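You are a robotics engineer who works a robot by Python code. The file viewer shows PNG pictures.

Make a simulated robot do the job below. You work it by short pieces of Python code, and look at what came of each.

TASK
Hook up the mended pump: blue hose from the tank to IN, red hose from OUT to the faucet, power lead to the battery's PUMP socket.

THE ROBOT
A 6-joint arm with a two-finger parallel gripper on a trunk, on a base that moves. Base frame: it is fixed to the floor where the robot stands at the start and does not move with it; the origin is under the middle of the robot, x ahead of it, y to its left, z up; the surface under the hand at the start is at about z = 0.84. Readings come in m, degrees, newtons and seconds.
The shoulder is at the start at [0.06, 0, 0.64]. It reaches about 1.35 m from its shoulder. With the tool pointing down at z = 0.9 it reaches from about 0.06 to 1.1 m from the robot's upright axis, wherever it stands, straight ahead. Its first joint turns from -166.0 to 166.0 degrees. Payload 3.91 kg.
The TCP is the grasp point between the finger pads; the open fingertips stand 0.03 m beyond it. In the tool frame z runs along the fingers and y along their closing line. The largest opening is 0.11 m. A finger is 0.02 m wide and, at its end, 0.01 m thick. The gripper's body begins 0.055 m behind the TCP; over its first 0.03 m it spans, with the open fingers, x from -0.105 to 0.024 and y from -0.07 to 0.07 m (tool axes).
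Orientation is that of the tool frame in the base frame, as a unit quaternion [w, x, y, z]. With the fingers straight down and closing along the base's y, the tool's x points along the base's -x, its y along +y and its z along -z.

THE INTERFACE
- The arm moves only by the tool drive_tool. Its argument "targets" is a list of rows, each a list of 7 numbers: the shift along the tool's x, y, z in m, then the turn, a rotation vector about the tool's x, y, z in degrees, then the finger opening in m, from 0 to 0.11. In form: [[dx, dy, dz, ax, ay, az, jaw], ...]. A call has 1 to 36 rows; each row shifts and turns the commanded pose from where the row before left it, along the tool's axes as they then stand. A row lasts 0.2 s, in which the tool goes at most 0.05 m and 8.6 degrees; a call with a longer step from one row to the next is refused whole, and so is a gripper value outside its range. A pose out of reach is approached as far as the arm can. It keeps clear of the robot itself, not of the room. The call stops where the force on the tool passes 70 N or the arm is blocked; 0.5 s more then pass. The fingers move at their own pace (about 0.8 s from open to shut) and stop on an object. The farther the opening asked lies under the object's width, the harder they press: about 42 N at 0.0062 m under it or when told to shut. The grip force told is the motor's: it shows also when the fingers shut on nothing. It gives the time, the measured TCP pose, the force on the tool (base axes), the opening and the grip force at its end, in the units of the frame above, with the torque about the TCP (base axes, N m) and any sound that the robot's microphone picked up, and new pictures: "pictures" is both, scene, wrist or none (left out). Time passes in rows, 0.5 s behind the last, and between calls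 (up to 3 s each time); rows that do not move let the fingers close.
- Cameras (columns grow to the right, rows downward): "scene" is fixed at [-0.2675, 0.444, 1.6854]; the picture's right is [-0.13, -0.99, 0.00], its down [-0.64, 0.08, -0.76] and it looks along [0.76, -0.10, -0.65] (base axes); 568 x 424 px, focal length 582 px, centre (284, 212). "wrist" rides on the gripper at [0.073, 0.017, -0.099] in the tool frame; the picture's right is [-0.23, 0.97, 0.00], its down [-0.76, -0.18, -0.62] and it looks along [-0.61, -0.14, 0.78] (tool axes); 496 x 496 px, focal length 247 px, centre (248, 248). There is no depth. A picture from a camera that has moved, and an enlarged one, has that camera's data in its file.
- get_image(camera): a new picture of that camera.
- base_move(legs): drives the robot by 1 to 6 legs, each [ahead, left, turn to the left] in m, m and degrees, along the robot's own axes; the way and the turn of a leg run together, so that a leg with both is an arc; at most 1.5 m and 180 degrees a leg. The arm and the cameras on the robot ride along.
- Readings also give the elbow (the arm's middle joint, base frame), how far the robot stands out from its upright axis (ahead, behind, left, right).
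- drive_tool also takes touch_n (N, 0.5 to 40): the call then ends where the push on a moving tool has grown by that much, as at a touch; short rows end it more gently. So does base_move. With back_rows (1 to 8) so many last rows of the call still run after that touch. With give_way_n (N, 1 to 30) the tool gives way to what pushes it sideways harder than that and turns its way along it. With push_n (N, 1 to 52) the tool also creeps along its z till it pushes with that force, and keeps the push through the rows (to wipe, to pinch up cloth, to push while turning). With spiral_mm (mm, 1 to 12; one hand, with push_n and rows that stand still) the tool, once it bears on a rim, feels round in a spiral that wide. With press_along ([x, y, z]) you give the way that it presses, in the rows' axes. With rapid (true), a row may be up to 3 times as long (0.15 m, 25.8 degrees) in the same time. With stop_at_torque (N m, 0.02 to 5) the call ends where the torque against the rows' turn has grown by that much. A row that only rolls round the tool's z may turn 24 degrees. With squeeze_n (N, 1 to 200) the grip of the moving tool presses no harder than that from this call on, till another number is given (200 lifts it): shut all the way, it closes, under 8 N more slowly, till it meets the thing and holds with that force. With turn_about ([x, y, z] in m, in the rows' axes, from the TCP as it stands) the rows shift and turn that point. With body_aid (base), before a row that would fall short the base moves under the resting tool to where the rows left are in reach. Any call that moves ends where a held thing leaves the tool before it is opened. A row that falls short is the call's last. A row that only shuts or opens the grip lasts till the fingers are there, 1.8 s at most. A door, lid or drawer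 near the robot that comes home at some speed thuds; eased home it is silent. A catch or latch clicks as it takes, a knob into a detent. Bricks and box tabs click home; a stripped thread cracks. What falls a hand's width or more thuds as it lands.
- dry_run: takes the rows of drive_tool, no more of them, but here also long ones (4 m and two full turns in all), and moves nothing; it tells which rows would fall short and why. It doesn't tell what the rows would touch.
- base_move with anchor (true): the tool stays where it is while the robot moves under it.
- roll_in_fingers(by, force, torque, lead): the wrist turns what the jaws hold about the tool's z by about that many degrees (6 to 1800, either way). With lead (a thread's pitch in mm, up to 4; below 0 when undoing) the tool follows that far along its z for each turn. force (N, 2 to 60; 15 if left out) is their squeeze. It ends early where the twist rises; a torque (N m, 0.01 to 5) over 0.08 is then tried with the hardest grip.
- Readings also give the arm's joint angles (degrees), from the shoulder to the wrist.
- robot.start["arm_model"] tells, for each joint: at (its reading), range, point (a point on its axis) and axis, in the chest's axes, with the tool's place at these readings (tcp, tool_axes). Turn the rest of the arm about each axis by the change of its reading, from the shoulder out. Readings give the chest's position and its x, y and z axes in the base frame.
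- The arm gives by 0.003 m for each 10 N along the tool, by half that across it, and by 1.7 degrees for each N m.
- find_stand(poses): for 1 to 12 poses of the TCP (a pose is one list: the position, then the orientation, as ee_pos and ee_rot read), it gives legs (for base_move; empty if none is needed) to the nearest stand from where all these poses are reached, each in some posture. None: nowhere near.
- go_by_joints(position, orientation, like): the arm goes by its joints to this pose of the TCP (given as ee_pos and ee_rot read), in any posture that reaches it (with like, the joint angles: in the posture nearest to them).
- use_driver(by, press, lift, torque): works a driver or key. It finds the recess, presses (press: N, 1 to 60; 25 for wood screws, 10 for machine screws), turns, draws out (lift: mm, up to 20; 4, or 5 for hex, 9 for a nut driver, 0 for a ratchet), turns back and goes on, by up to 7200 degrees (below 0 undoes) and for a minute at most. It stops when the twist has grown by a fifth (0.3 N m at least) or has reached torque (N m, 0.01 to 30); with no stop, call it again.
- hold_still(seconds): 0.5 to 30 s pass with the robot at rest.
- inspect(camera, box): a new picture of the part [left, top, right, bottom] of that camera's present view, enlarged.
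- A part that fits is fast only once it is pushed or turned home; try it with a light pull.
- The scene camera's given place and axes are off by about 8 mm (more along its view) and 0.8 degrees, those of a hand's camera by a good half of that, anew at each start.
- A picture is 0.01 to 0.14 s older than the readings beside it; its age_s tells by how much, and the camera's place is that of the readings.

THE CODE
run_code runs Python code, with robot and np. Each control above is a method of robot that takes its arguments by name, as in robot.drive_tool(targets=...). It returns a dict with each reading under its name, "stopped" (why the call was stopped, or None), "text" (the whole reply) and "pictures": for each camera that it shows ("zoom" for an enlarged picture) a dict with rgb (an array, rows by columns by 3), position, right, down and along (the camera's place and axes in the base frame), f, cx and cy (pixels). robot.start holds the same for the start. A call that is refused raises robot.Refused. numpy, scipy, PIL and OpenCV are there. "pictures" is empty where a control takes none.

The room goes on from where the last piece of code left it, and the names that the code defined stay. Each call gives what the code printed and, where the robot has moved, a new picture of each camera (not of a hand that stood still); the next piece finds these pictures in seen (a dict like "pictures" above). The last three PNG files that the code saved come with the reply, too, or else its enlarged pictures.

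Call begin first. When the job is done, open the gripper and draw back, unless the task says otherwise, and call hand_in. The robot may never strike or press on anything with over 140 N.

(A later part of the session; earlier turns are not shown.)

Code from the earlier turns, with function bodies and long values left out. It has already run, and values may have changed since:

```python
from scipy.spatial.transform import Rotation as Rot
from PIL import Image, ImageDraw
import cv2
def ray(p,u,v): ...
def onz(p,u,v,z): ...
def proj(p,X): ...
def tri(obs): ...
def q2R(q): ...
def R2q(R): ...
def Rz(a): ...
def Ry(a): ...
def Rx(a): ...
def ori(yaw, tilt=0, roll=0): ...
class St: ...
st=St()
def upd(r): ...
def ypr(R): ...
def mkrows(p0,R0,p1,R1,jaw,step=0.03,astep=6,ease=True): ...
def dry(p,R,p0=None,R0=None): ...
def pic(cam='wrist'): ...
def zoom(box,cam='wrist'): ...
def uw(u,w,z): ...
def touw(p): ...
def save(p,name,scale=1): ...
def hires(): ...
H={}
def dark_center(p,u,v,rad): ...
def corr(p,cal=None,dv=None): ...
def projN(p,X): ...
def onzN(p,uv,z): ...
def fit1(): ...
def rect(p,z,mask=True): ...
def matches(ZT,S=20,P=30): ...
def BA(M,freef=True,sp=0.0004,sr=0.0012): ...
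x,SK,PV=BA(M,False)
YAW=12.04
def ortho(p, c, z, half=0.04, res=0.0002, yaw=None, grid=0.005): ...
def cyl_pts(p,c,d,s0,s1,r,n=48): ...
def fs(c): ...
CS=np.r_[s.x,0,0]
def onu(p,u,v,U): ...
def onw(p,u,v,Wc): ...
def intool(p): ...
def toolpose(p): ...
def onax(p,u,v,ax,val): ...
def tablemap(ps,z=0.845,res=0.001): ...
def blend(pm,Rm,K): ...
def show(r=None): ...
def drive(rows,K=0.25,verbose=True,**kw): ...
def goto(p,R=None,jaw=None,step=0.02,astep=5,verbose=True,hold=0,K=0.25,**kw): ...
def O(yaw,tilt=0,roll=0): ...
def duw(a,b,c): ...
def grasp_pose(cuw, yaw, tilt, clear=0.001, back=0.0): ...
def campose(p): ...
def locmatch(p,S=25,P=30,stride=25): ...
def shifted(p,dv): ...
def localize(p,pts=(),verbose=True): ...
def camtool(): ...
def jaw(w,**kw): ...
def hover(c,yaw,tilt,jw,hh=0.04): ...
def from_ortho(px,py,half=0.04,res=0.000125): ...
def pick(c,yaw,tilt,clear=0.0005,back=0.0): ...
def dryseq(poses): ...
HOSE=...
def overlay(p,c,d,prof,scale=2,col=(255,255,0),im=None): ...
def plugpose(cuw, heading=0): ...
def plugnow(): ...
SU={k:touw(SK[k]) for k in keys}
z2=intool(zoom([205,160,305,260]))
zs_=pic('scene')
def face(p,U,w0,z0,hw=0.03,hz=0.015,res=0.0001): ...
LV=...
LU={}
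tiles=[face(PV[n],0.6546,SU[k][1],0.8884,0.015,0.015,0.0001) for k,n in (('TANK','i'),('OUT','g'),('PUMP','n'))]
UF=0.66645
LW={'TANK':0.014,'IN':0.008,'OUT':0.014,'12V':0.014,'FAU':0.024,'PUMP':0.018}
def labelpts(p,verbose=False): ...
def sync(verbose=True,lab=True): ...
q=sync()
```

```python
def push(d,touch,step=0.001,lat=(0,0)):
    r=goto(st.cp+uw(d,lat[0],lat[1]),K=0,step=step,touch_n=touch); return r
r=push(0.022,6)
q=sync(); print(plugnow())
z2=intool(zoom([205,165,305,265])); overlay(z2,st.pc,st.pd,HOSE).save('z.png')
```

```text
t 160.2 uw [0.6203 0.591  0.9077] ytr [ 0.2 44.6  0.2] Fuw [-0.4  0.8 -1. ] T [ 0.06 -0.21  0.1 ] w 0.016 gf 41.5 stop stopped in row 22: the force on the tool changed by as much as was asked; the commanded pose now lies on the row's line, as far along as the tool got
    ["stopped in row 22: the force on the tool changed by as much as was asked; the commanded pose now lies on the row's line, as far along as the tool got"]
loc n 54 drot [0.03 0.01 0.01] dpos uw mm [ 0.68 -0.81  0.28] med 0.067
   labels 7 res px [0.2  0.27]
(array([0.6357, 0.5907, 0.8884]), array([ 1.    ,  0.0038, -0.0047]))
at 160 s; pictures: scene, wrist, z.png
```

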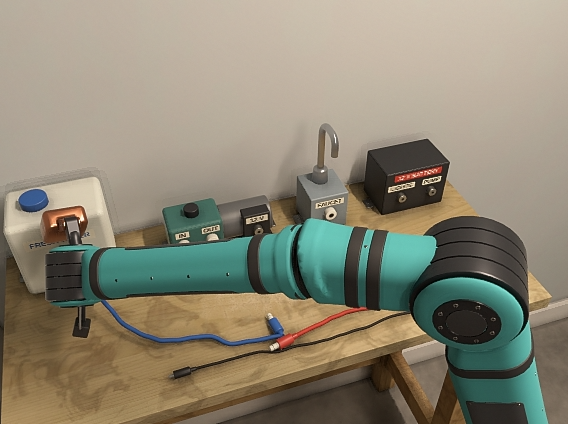

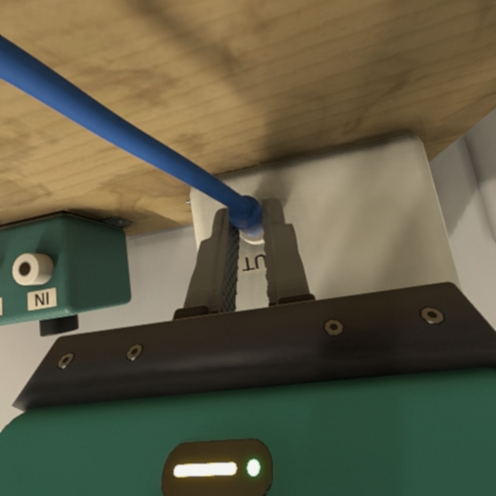

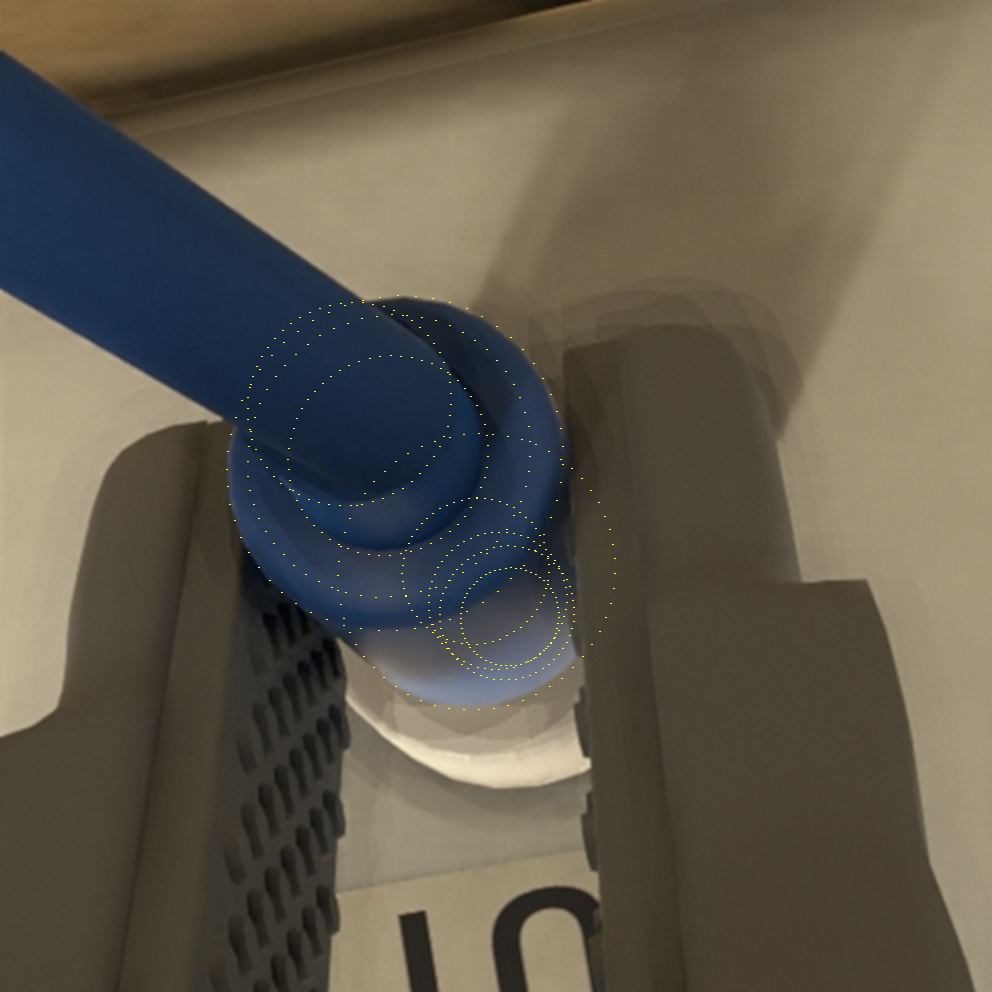

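```python
r=robot.hold_still(seconds=1); show(r)
zs_=zoom([20,185,130,275],'scene'); G=corr(zs_,CS)
im=Image.fromarray(zs_['rgb']).resize((1136,848),Image.LANCZOS); dr=ImageDraw.Draw(im)
for xx,zz in [(-0.09,-0.055),(-0.105,-0.085),(-0.12,-0.115)]:
    P_=[st.cp+st.cR@[xx,yy,zz] for yy in(-0.04,0.04)]; dr.line([tuple(2*proj(G,a)) for a in P_],fill=(255,255,0)); print(touw(P_[0]))
im.save('s.png')
import os; print(sorted(os.listdir('.'))[-30:])
```

```text
t 161.2 uw [0.6203 0.591  0.9077] ytr [ 0.2 44.6  0.2] Fuw [ 0.7  0.1 -2.6] T [ 0.01 -0.21  0.07] w 0.016 gf 42.6 stop None
    ['mean force: [0.5, 0.37, -1.03]']
[0.6467 0.5499 1.0101]
[0.6363 0.5498 1.042 ]
[0.6259 0.5496 1.0739]
['.link', '.mark', '.new', '.shown', 'b.png', 'd.png', 'e.png', 'f.png', 'f2.png', 'g.png', 'h.png', 'i.png', 'j.png', 'k.png', 'l.png', 'm.png', 'map.png', 'n.png', 'now.json', 'o.png', 'pics', 'printed.txt', 's.png', 'z.png']
at 161 s; pictures: scene, wrist, s.png
```

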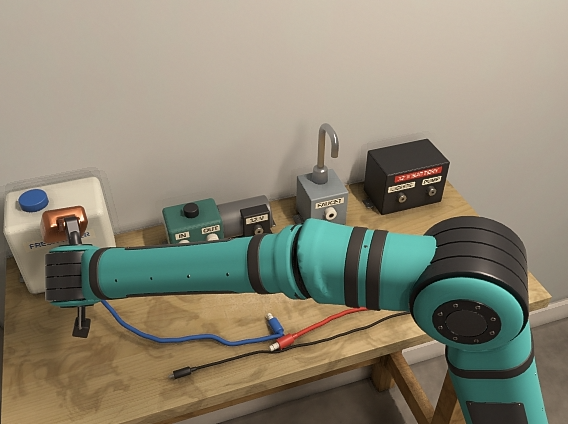

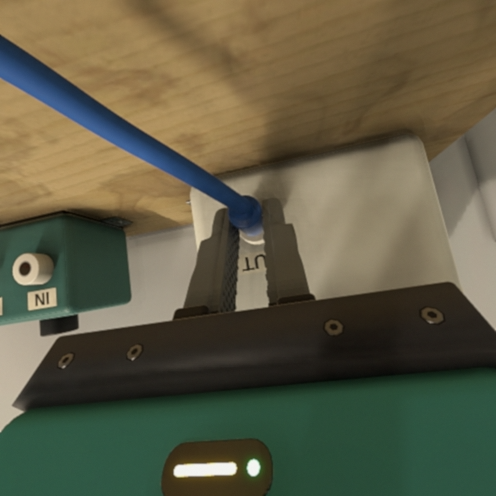

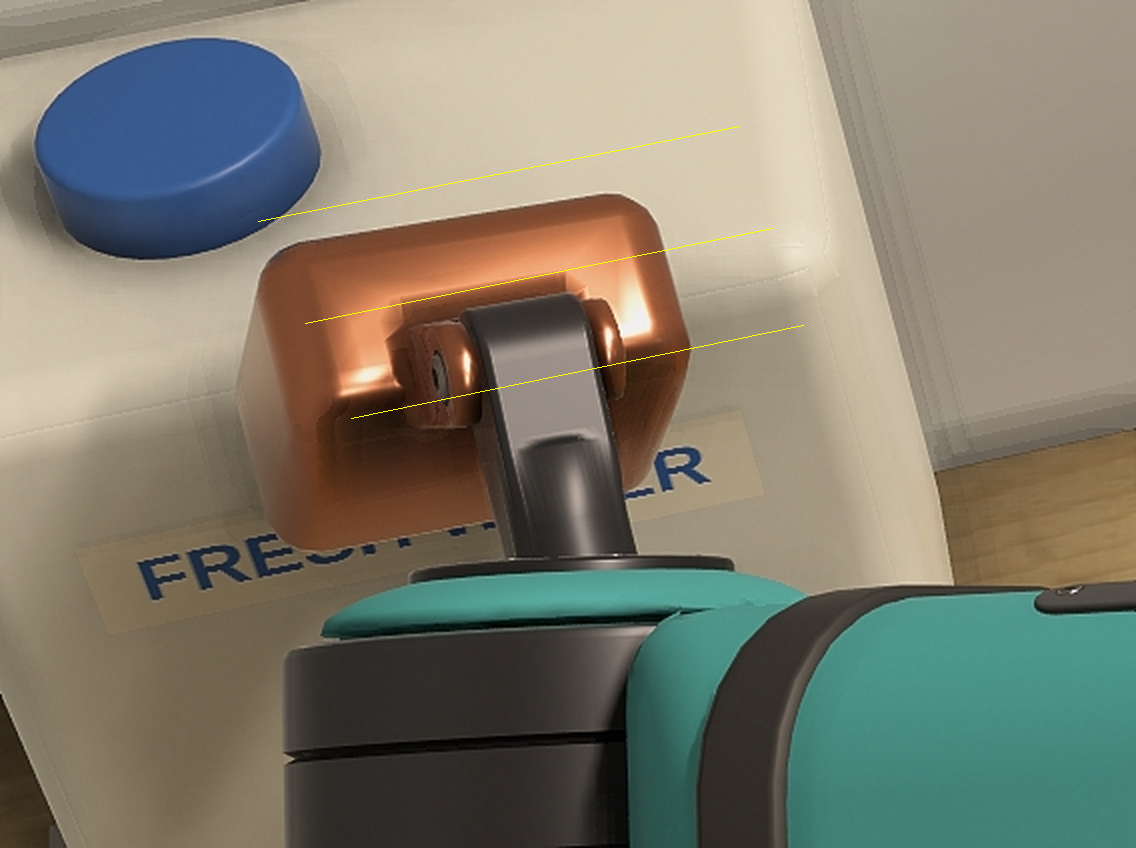

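```python
r=push(0.011,20)
q=sync(); print(plugnow())
z2=intool(zoom([205,165,305,265])); overlay(z2,st.pc,st.pd,HOSE).save('z.png')
```

```text
t 163.5 uw [0.6225 0.591  0.9079] ytr [ 0.  45.3  0.3] Fuw [-4.7 -0.5 -2.2] T [ 0.15 -0.53  0.13] w 0.016 gf 41.7 stop stopped in row 9: the force on the tool changed by as much as was asked; the commanded pose now lies on the row's line, as far along as the tool got
    ["stopped in row 9: the force on the tool changed by as much as was asked; the commanded pose now lies on the row's line, as far along as the tool got"]
loc n 49 drot [0.05 0.03 0.28] dpos uw mm [-0.23 -1.43 -0.39] med 0.058
   labels 7 res px [0.12 0.13]
(array([0.6373, 0.5906, 0.8881]), array([1.    , 0.0053, 0.008 ]))
at 163 s; pictures: scene, wrist, z.png
```

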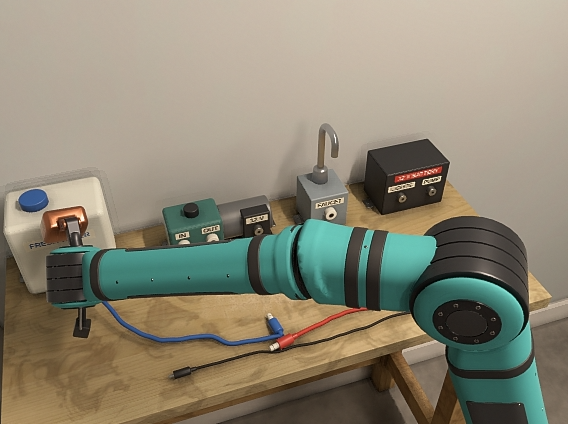

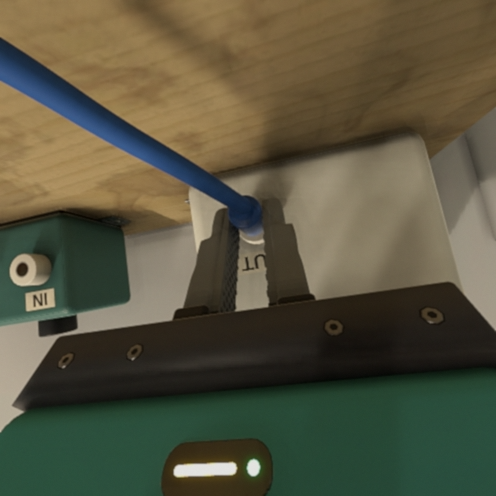

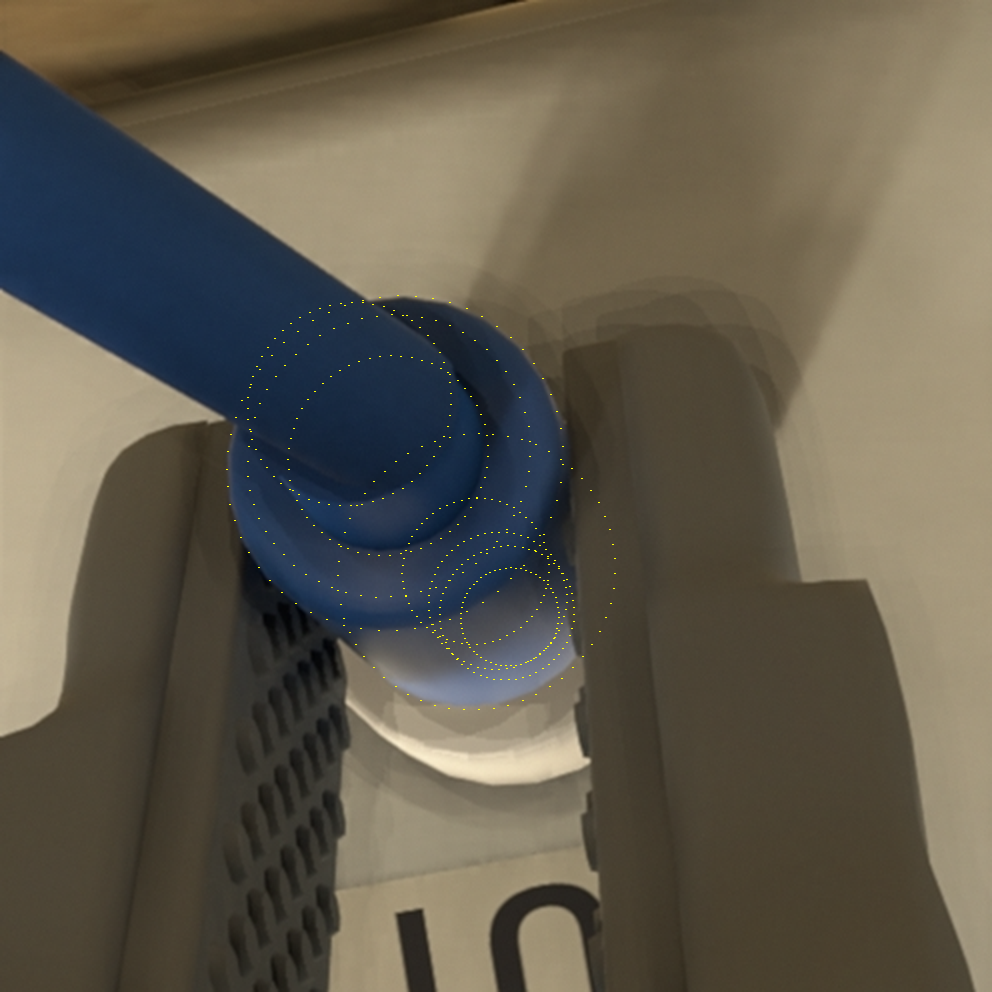

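```python
def pivot(dtilt,**kw):
    c=st.cp+st.cR@st.pc; dW=st.cR@st.pd
    R1=st.cR@Rot.from_euler('y',-dtilt,degrees=True).as_matrix()
    r=goto(c-R1@st.pc,R1,K=0,astep=1.5,**kw)
    st.pd=st.cR.T@dW; return r
print(ypr(st.cR@Rot.from_euler('y',-12,degrees=True).as_matrix()))
drive([[0,0,0,0,0,0,0.0]]*3,K=0,squeeze_n=8)
pivot(12,hold=2)
q=sync(); print(plugnow())
z2=intool(zoom([205,165,305,265])); overlay(z2,st.pc,st.pd,HOSE).save('z.png')
```

```text
[12.3456 57.306   0.3666]
t 164.2 uw [0.6224 0.591  0.908 ] ytr [-0.2 45.3  0.1] Fuw [-4.2 -0.6 -1.1] T [ 0.2  -0.36  0.08] w 0.0167 gf 8.3 stop None
    ['mean force: [-3.67, -1.14, -1.4]']
t 166.4 uw [0.6191 0.5905 0.904 ] ytr [-0.3 56.4 -0. ] Fuw [-2.7  0.2 -1.2] T [0.07 0.11 0.05] w 0.0171 gf 9.3 stop None
    ['mean force: [-3.06, -0.07, -3.0]']
loc n 17 drot [-0.22  0.26 -0.49] dpos uw mm [0.61 1.15 0.6 ] med 0.119
   labels 7 res px [0.15 0.16]
(array([0.6377, 0.5906, 0.888 ]), array([ 1.    , -0.0033,  0.0028]))
at 166 s; pictures: scene, wrist, z.png
```

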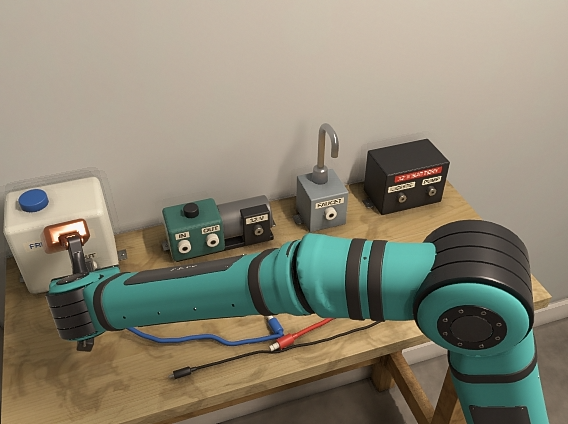

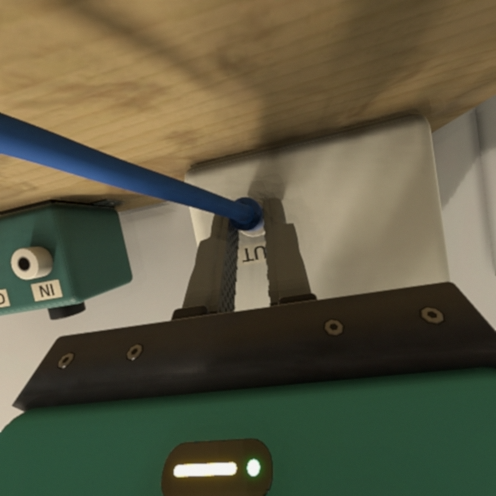

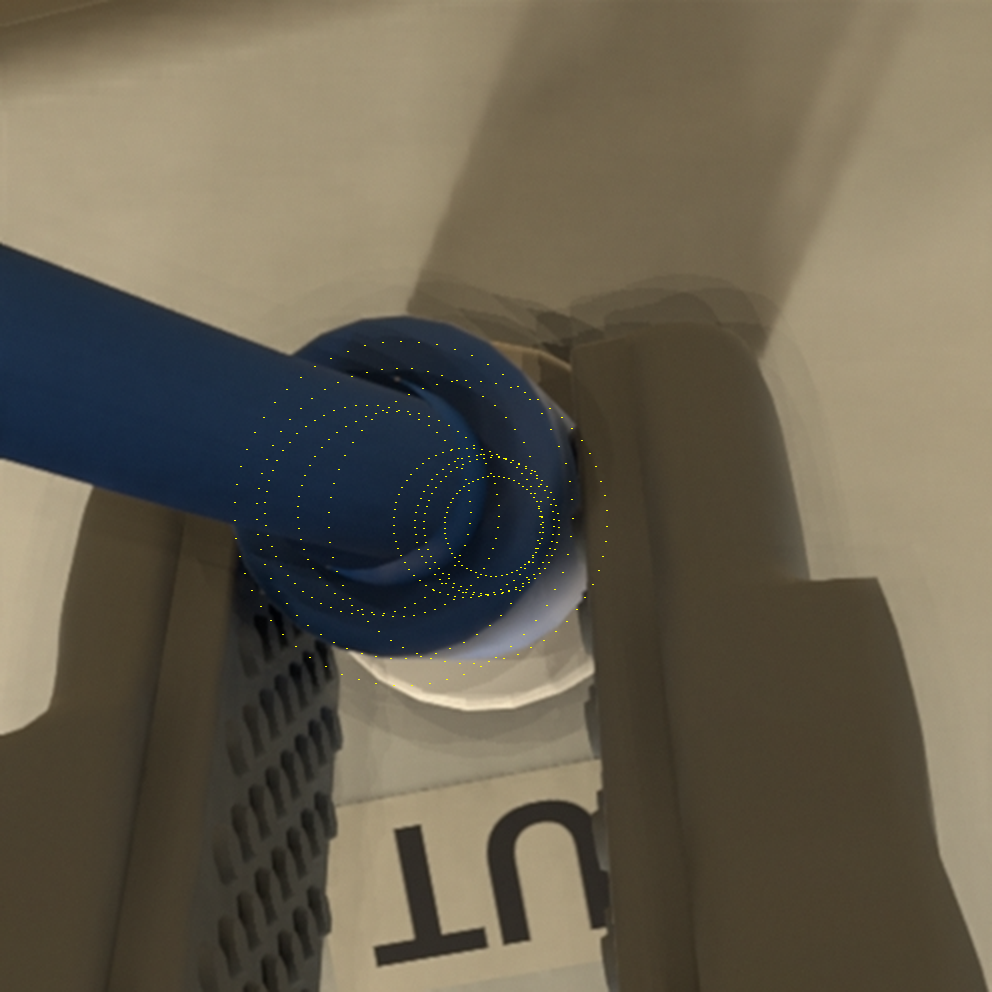

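```python
pivot(-2.5,hold=2)
drive([[0,0,0,0,0,0,0.0]]*4,K=0,squeeze_n=200)
q=sync(); 
st.pd=st.cR.T@uw(1,0,0); print(plugnow())
z2=campose(zoom([205,165,305,265])); 
im=overlay(z2,uw(0.638,SU['TANK'][1],SU['TANK'][2]),uw(1,0,0),HOSE[:5])
overlay(z2,SK['TANK'],uw(1,0,0),[(0,0.012)],im=im,col=(255,0,0)).save('z.png')
```

```text
t 167.2 uw [0.6193 0.5912 0.9059] ytr [-0.  54.1  0.1] Fuw [-0.   0.3 -0.1] T [-0.02 -0.05  0.06] w 0.017 gf 9.4 stop None
    ['mean force: [-0.47, 0.2, 0.46]']
t 168.1 uw [0.6193 0.5912 0.9057] ytr [ 0.1 54.3  0.1] Fuw [ 1.  -0.   1.2] T [-0.04 -0.13  0.02] w 0.0165 gf 42.1 stop None
    ['mean force: [0.95, -0.29, 1.64]']
loc n 18 drot [-0.19  0.17  0.19] dpos uw mm [-0.37 -0.49  1.62] med 0.096
   labels 7 res px [0.12 0.25]
(array([0.6374, 0.5905, 0.8891]), array([1., 0., 0.]))
at 168 s; pictures: scene, wrist, z.png
```

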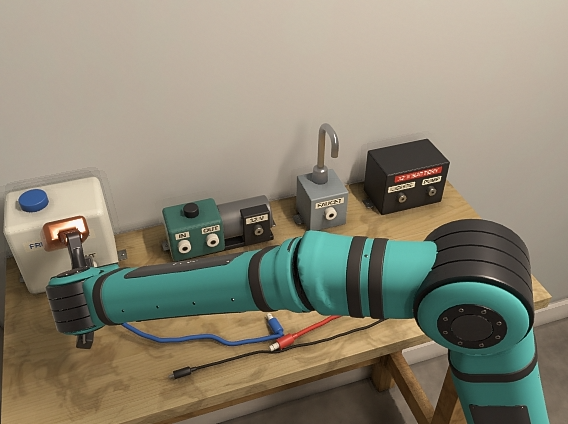

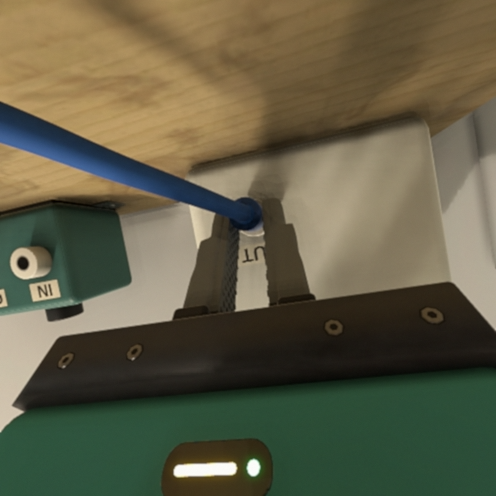

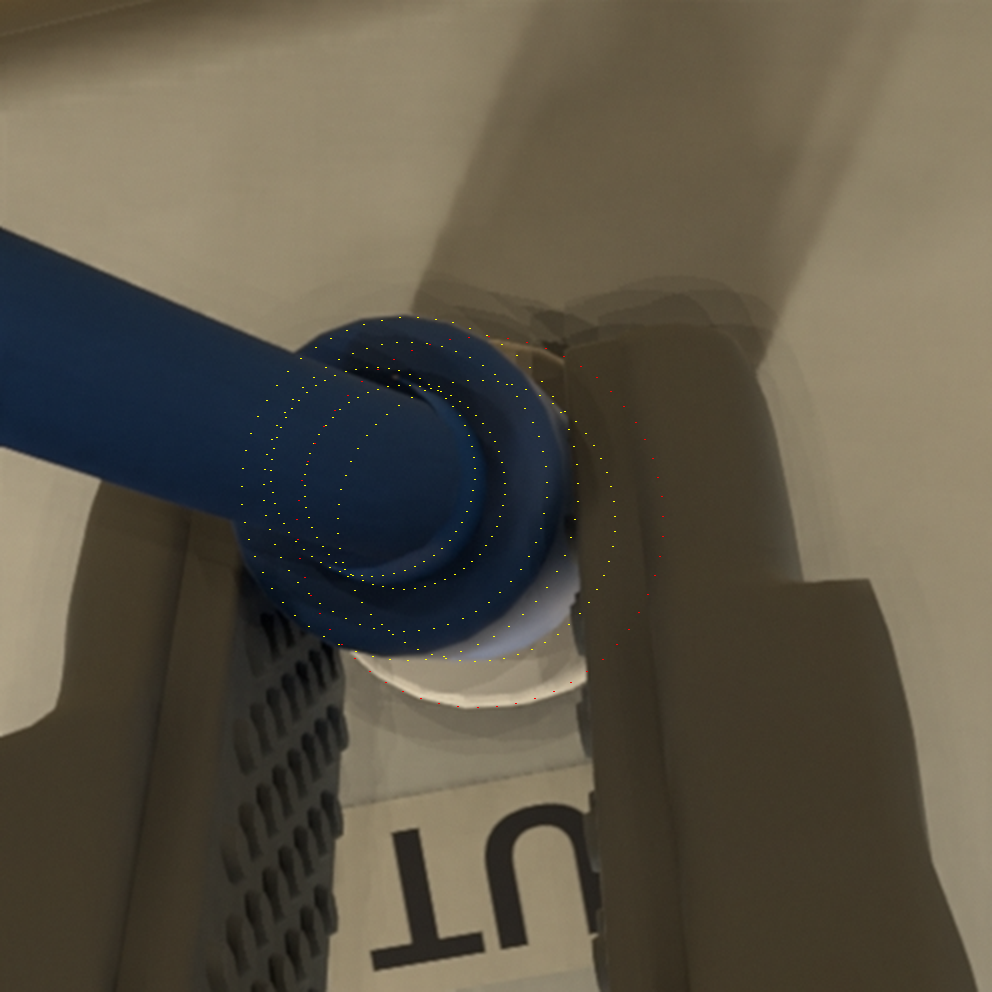

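```python
r=push(0.012,25,lat=(0.0003,-0.0003))
q=sync(); print(plugnow())
z2=campose(zoom([205,165,305,265])); 
im=overlay(z2,uw(0.6396,SU['TANK'][1],SU['TANK'][2]),uw(1,0,0),HOSE[:5])
overlay(z2,SK['TANK'],uw(1,0,0),[(0,0.012)],im=im,col=(255,0,0)).save('z.png')
```

```text
t 170.9 uw [0.6249 0.5908 0.9067] ytr [-0.1 53.5  0. ] Fuw [-21.1  -1.7   0.9] T [-0.02  0.29 -0.09] w 0.0165 gf 41.7 stop None
    ['heard: snap']
loc n 15 drot [-0.03  0.03 -0.02] dpos uw mm [-0.57 -0.31 -0.13] med 0.058
   labels 6 res px [0.1  0.22]
(array([0.6419, 0.5907, 0.8895]), array([ 0.9999, -0.0018, -0.0137]))
at 171 s; pictures: scene, wrist, z.png
```

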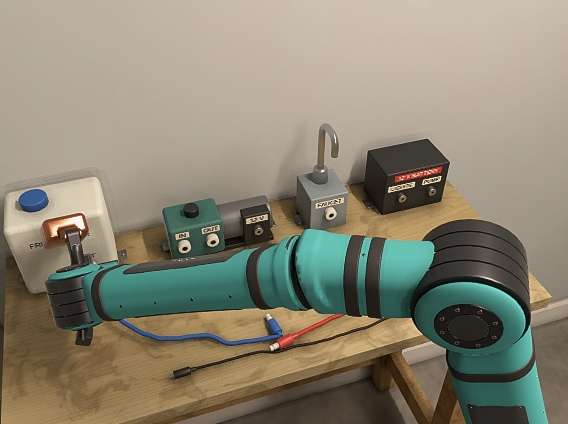

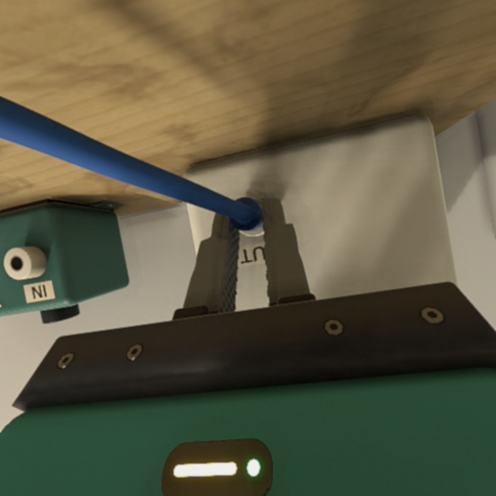

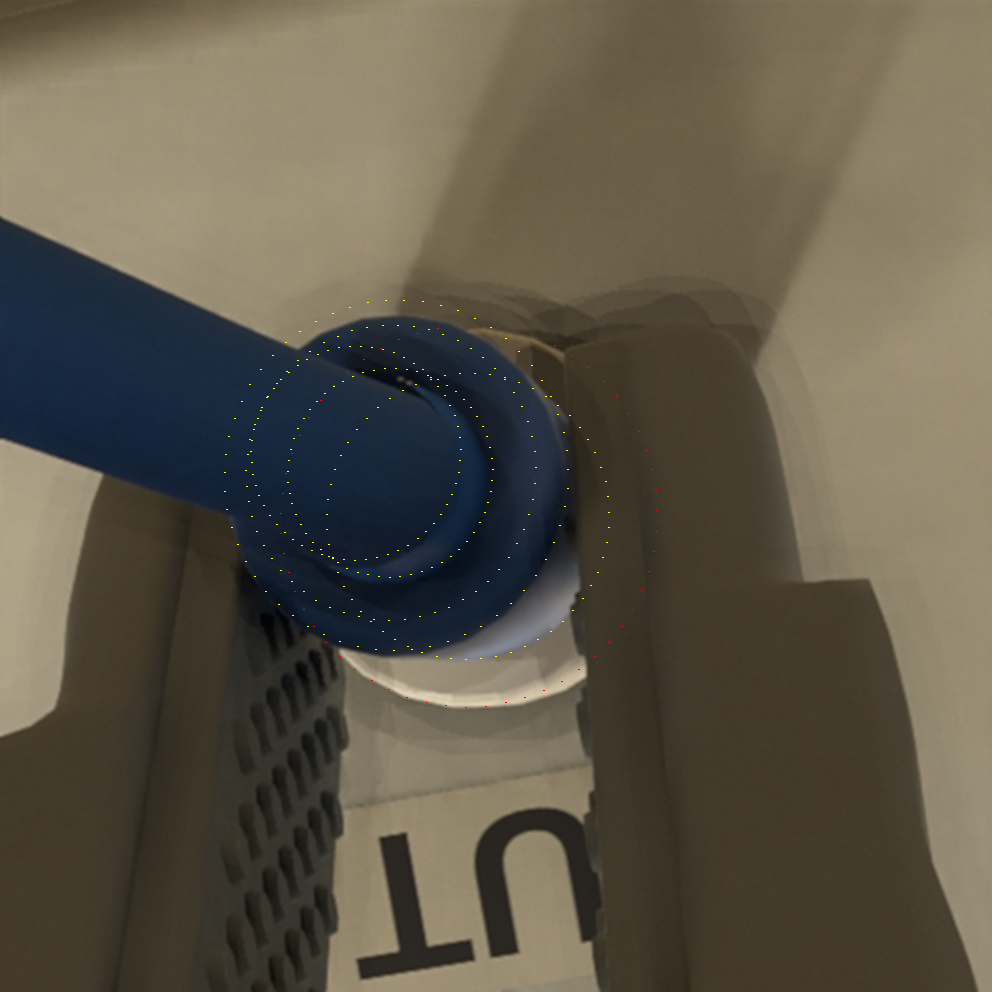

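```python
def rel(d,step=0.001,hold=3,**kw):
    # relative move in row axes (u,w,z), no re-estimation of the tracked pose
    v=st.cR.T@uw(*d); n=max(1,int(np.ceil(np.linalg.norm(v)/step)))
    rows=[[*map(float,v/n),0,0,0,st.jaw]]*n+[[0,0,0,0,0,0,st.jaw]]*hold
    r=upd(robot.drive_tool(targets=rows,**kw)); st.cp=st.p.copy(); show(r); return r
rel([-0.0065,0,0]); rel([-0.003,0,0])
q=sync(); print(plugnow())
```

```text
t 173.0 uw [0.6247 0.5906 0.9062] ytr [ 0.  54.1  0.2] Fuw [-6.5  2.   6.3] T [ 0.   -0.12  0.04] w 0.0165 gf 41.8 stop None
    ['mean force: [-7.63, -0.07, 5.96]']
t 174.3 uw [0.6235 0.5916 0.9064] ytr [ 0.  54.6  0.1] Fuw [2.6 3.  5.8] T [ 0.05 -0.26  0.1 ] w 0.0165 gf 41.7 stop None
    ['mean force: [1.32, 3.67, 7.05]']
loc n 14 drot [ 0.26 -0.15  0.26] dpos uw mm [ 0.46 -1.98 -0.43] med 0.106
   labels 7 res px [0.21 0.26]
(array([0.6417, 0.5905, 0.8893]), array([ 0.9999,  0.0029, -0.0103]))
at 174 s; pictures: scene, wrist, 347_zoom.png, 348_zoom.png, 349_zoom.png
```

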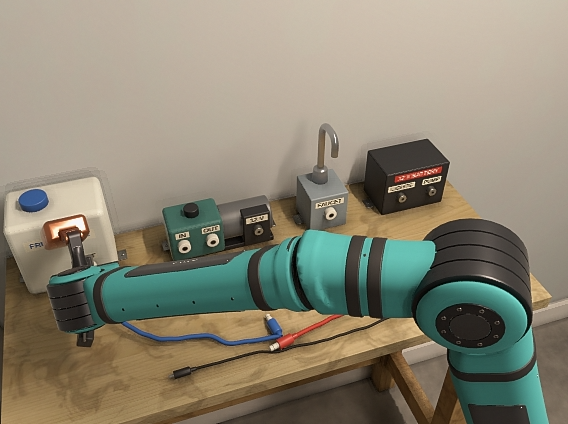

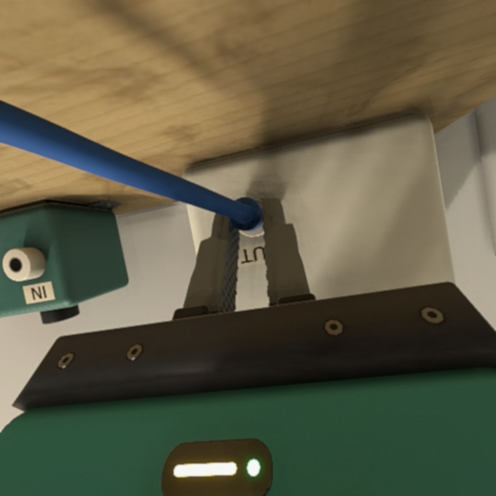

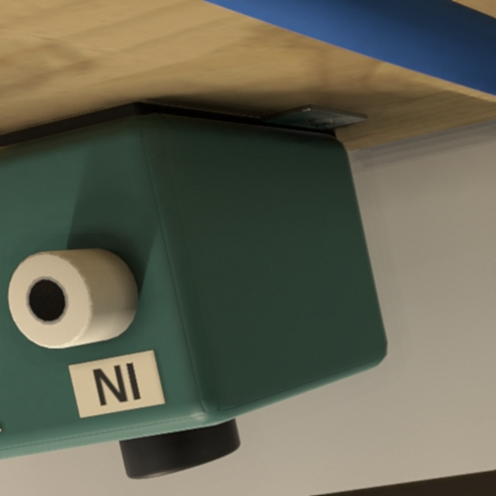

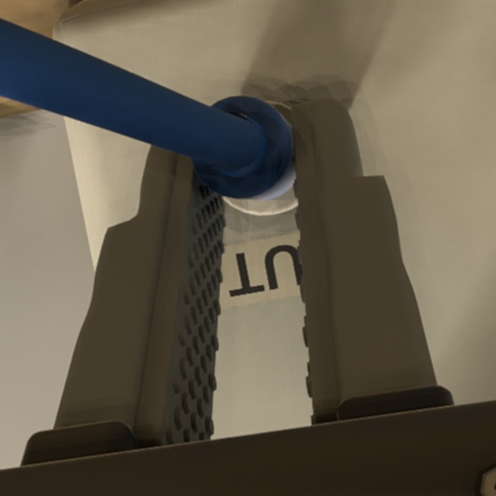

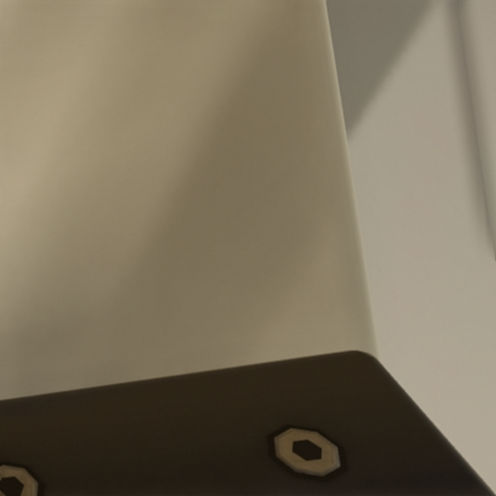

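```python
rel([-0.0018,0.0008,0.0018])
q=sync(); print(plugnow())
rel([0.0015,0,0])
jaw(0.04)
blend(st.p,st.R,1.0)
goto(st.cp-st.cR[:,2]*0.02+[0,0,0.012],step=0.006,touch_n=5)
goto(st.cp+uw(-0.03,0.0,0.06),O(0,40),step=0.012)
goto(uw(0.52,0.52,1.0),O(20,20),step=0.02)
q=sync(); save(q,'h.png')
```

```text
t 175.6 uw [0.6235 0.5919 0.9065] ytr [-0.3 54.6  0. ] Fuw [ 6.5 -0.8  3.2] T [-0.03 -0.24  0.  ] w 0.0165 gf 41.8 stop None
    ['mean force: [6.26, 0.12, 2.58]']
loc n 16 drot [-0.11 -0.25 -0.24] dpos uw mm [ 0.53 -0.94 -0.85] med 0.068
   labels 6 res px [0.06 0.09]
(array([0.6416, 0.5907, 0.8893]), array([ 1.    , -0.0013, -0.0064]))
t 176.7 uw [0.6236 0.5918 0.9066] ytr [-0.2 54.4 -0.1] Fuw [ 4.4 -1.4  2.3] T [-0.03 -0.23 -0.02] w 0.0165 gf 42.3 stop None
    ['mean force: [4.79, -0.66, 2.28]']
t 177.7 uw [0.6232 0.5921 0.9069] ytr [-0.1 54.3 -0.1] Fuw [ 0.7 -0.1  0.4] T [-0.03 -0.03 -0.03] w 0.0402 gf 0.1 stop None
    ['mean force: [0.47, -0.38, -0.32]']
t 179.6 uw [0.6058 0.5913 0.9279] ytr [-0.2 54.3 -0. ] Fuw [-0.7  0.4 -0.5] T [0.   0.02 0.  ] w 0.0402 gf 0.0 stop None
t 181.4 uw [0.5751 0.5921 0.9886] ytr [ 0.1 39.9  0.1] Fuw [0.  0.6 0.1] T [0.01 0.03 0.  ] w 0.0402 gf 0.1 stop None
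t 183.1 uw [0.5191 0.5208 1.0002] ytr [20.2 20.3  0.4] Fuw [ 0.6  0.2 -0.1] T [ 0.01 -0.   -0.01] w 0.0402 gf 0.1 stop None
loc n 441 drot [0.32 0.17 0.15] dpos uw mm [-1.16 -0.99 -0.18] med 0.035
   labels 11 res px [0.14 0.14]
at 183 s; pictures: scene, wrist, h.png
```

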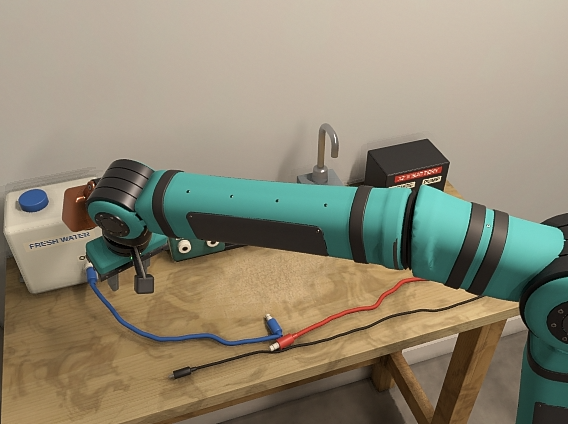

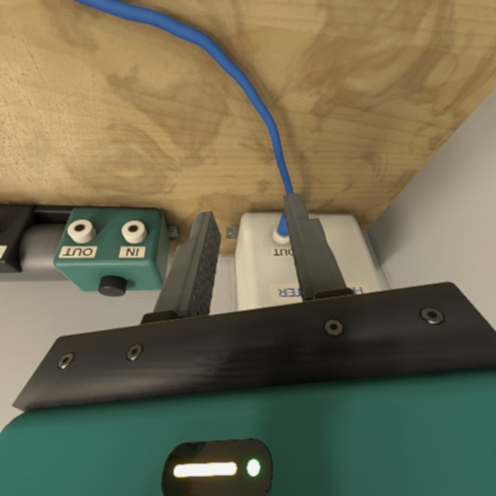

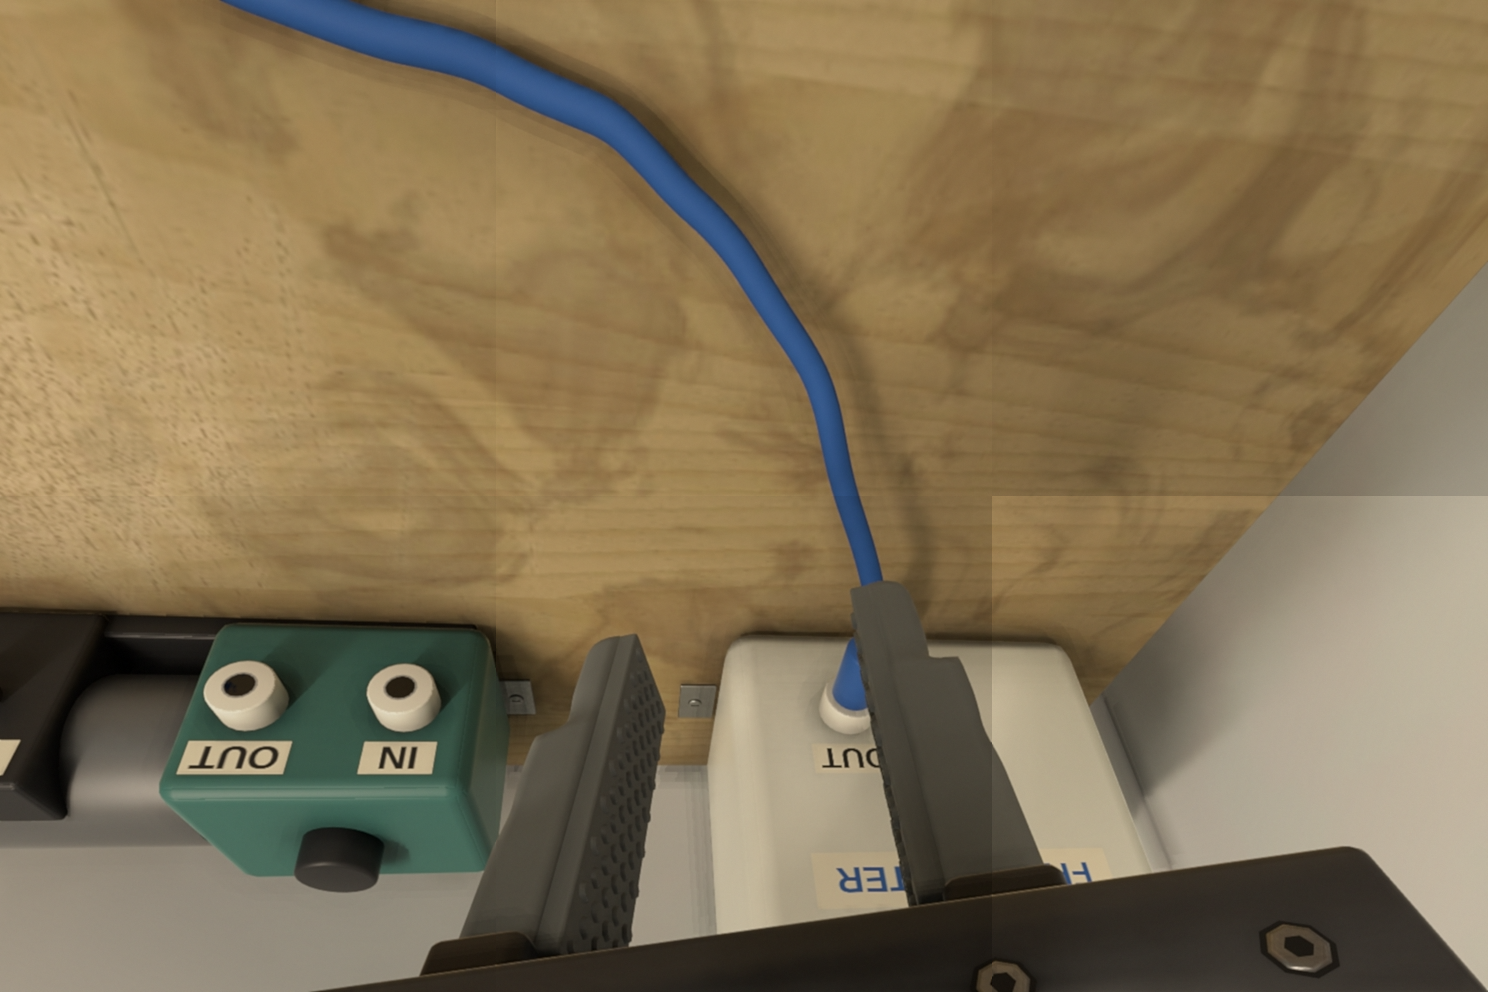

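```python
goto(uw(0.50,0.30,0.99),O(15,0),jaw=0.06,step=0.025)
q=sync(); save(q,'h.png'); H['p']=q
st.og=(np.array([0.45,0.285,0.8495]),0)
Image.fromarray(ortho(q,uw(0.45,0.285,0),0.8495,yaw=YAW,half=0.06,res=0.00015,grid=0.01)).save('o.png')
```

```text
t 185.4 uw [0.499  0.3013 0.9899] ytr [14.7 -0.2 -0.2] Fuw [-0.  -0.1 -0.4] T [-0.03  0.03  0.02] w 0.0605 gf 0.0 stop None
loc n 815 drot [-0.03  0.08 -0.02] dpos uw mm [-0.97  0.08  0.8 ] med 0.022
   labels 14 res px [0.09 0.12]
at 185 s; pictures: scene, wrist, h.png, o.png
```

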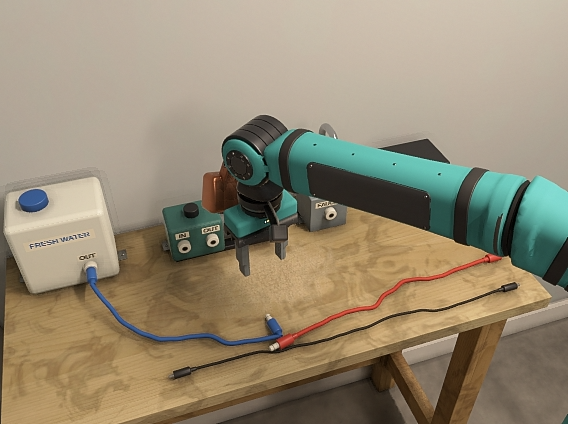

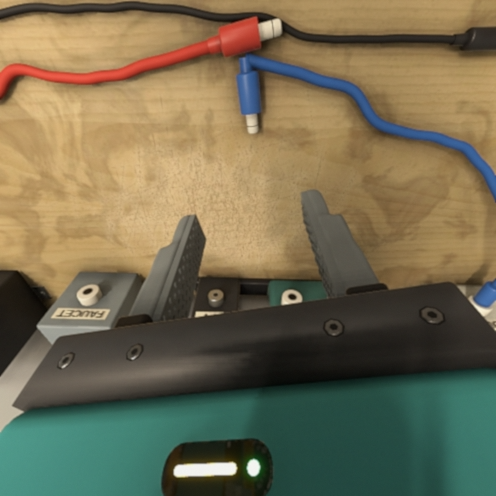

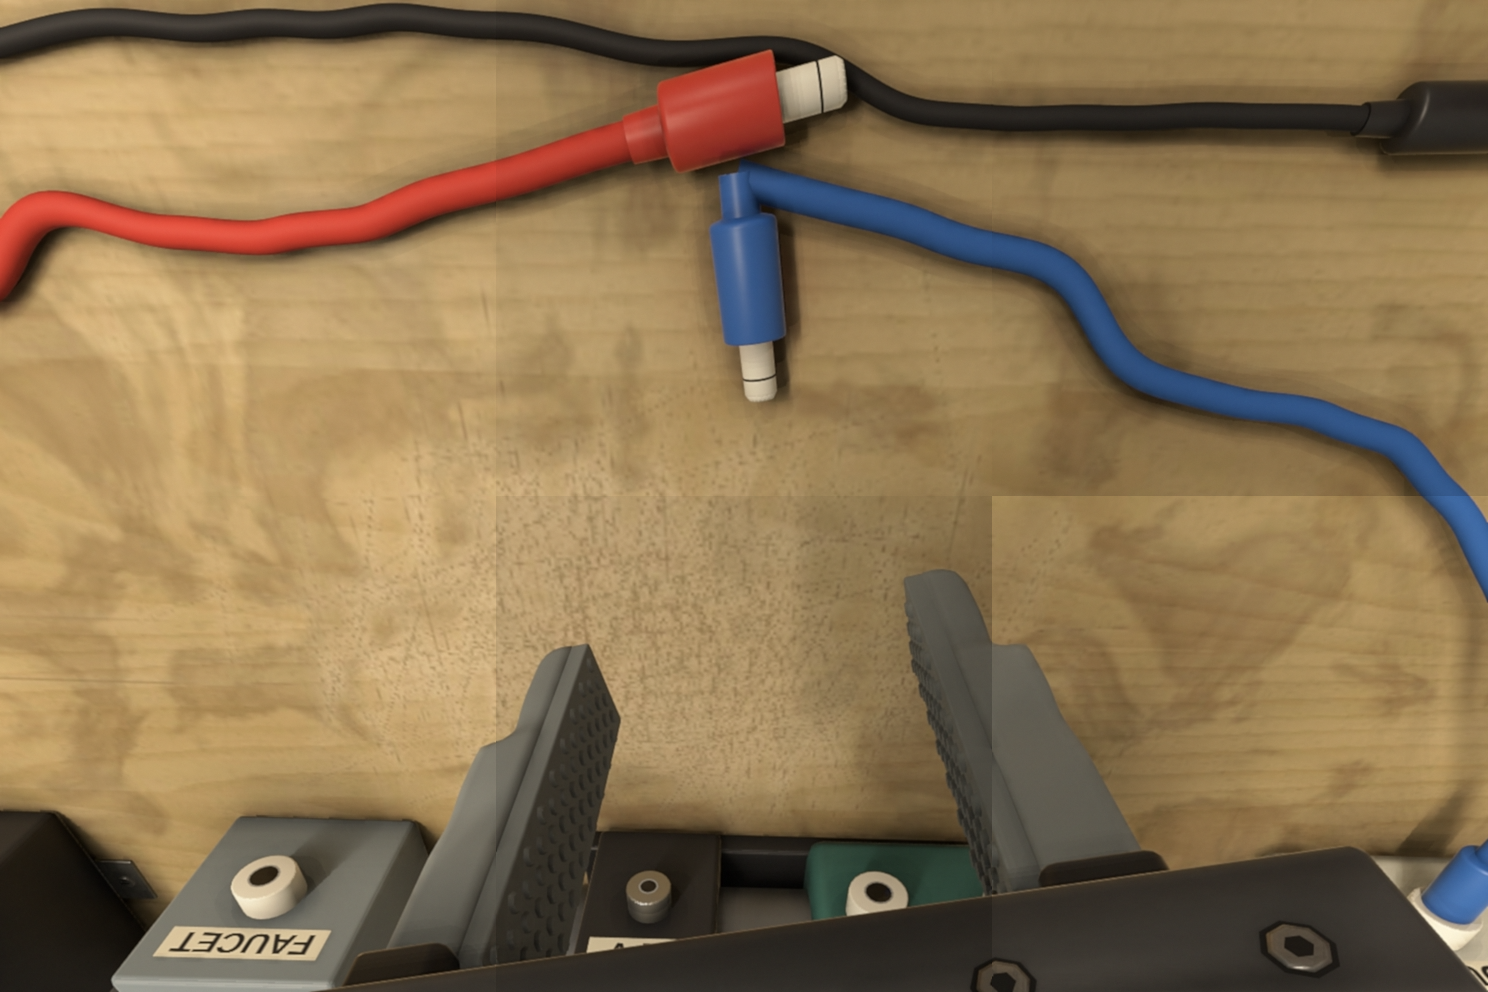

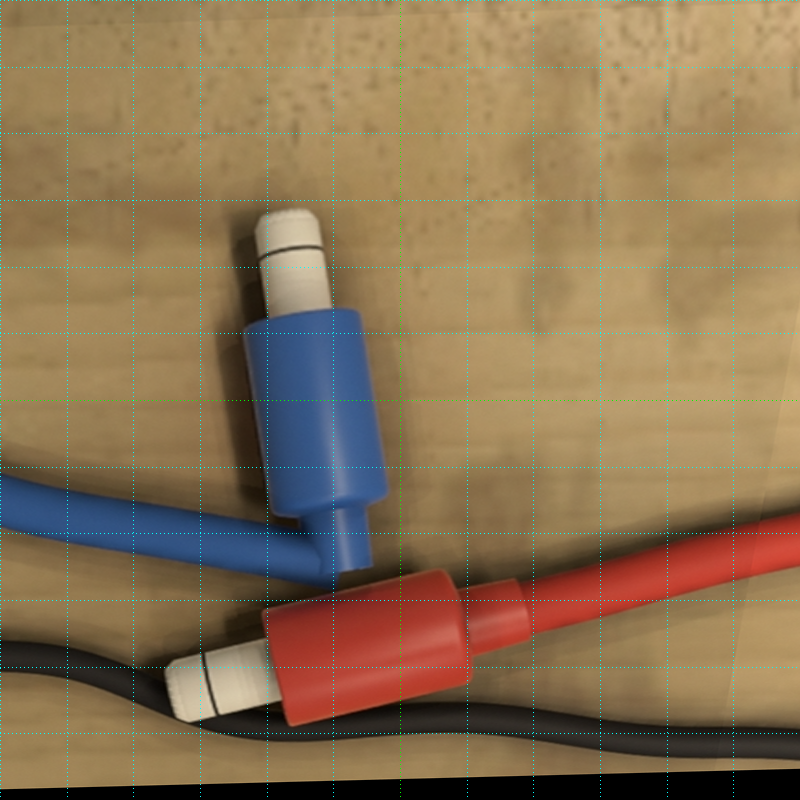

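```python
HOSE=[(-0.025,0.005),(-0.015,0.0053),(-0.015,0.0075),(-0.0135,0.0088),(0.015,0.0088),(0.015,0.00475),(0.025,0.00475),(0.0295,0.00475),(0.031,0.0035)]
c=from_ortho(316,415,0.06,0.00015); c[2]=0.8493; print(c)
gp,gR=grasp_pose(c,8.3,30,0.0005)
goto(gp+[0,0,0.05],gR,jaw=0.034,step=0.02)
q=sync()
ok=pick(c,8.3,30); print(ok)
q=sync(); print(touw(st.cp),touw(gp))
z=campose(zoom([205,165,305,265]))
overlay(z,uw(*c),Rz(YAW+8.3)@[1,0,0],HOSE).save('z.png')
```

```text
[0.4478 0.2976 0.8493]
t 187.3 uw [0.4385 0.2936 0.9224] ytr [ 8.1 30.  -0.4] Fuw [ 1.  -1.  -0.2] T [ 0.02  0.02 -0.01] w 0.0345 gf 0.1 stop None
loc n 518 drot [-0.22 -0.02  0.19] dpos uw mm [ 1.77 -1.53  0.79] med 0.031
t 188.8 uw [0.4353 0.297  0.8913] ytr [ 8.1 30.  -0.1] Fuw [0.6 0.2 0.9] T [-0.01  0.   -0.02] w 0.0345 gf 0.1 stop None
t 190.1 uw [0.4363 0.2982 0.8762] ytr [ 8.  30.1 -0.3] Fuw [ 0.1  0.2 -0.5] T [ 0.03 -0.01  0.  ] w 0.0345 gf 0.0 stop None
loc n 137 drot [-0.14 -0.02 -0.02] dpos uw mm [-0.04  1.45 -0.65] med 0.029
t 191.3 uw [0.4357 0.2962 0.8704] ytr [ 8.2 30.2  0.3] Fuw [-0.3 -0.4  0.3] T [ 0.01 -0.01 -0.01] w 0.0345 gf 0.0 stop None
True
loc n 132 drot [ 0.32 -0.03 -0.04] dpos uw mm [-0.3 -0.6 -0.3] med 0.039
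[0.4365 0.2956 0.8719] [0.4367 0.296  0.872 ]
at 191 s; pictures: scene, wrist, z.png
```

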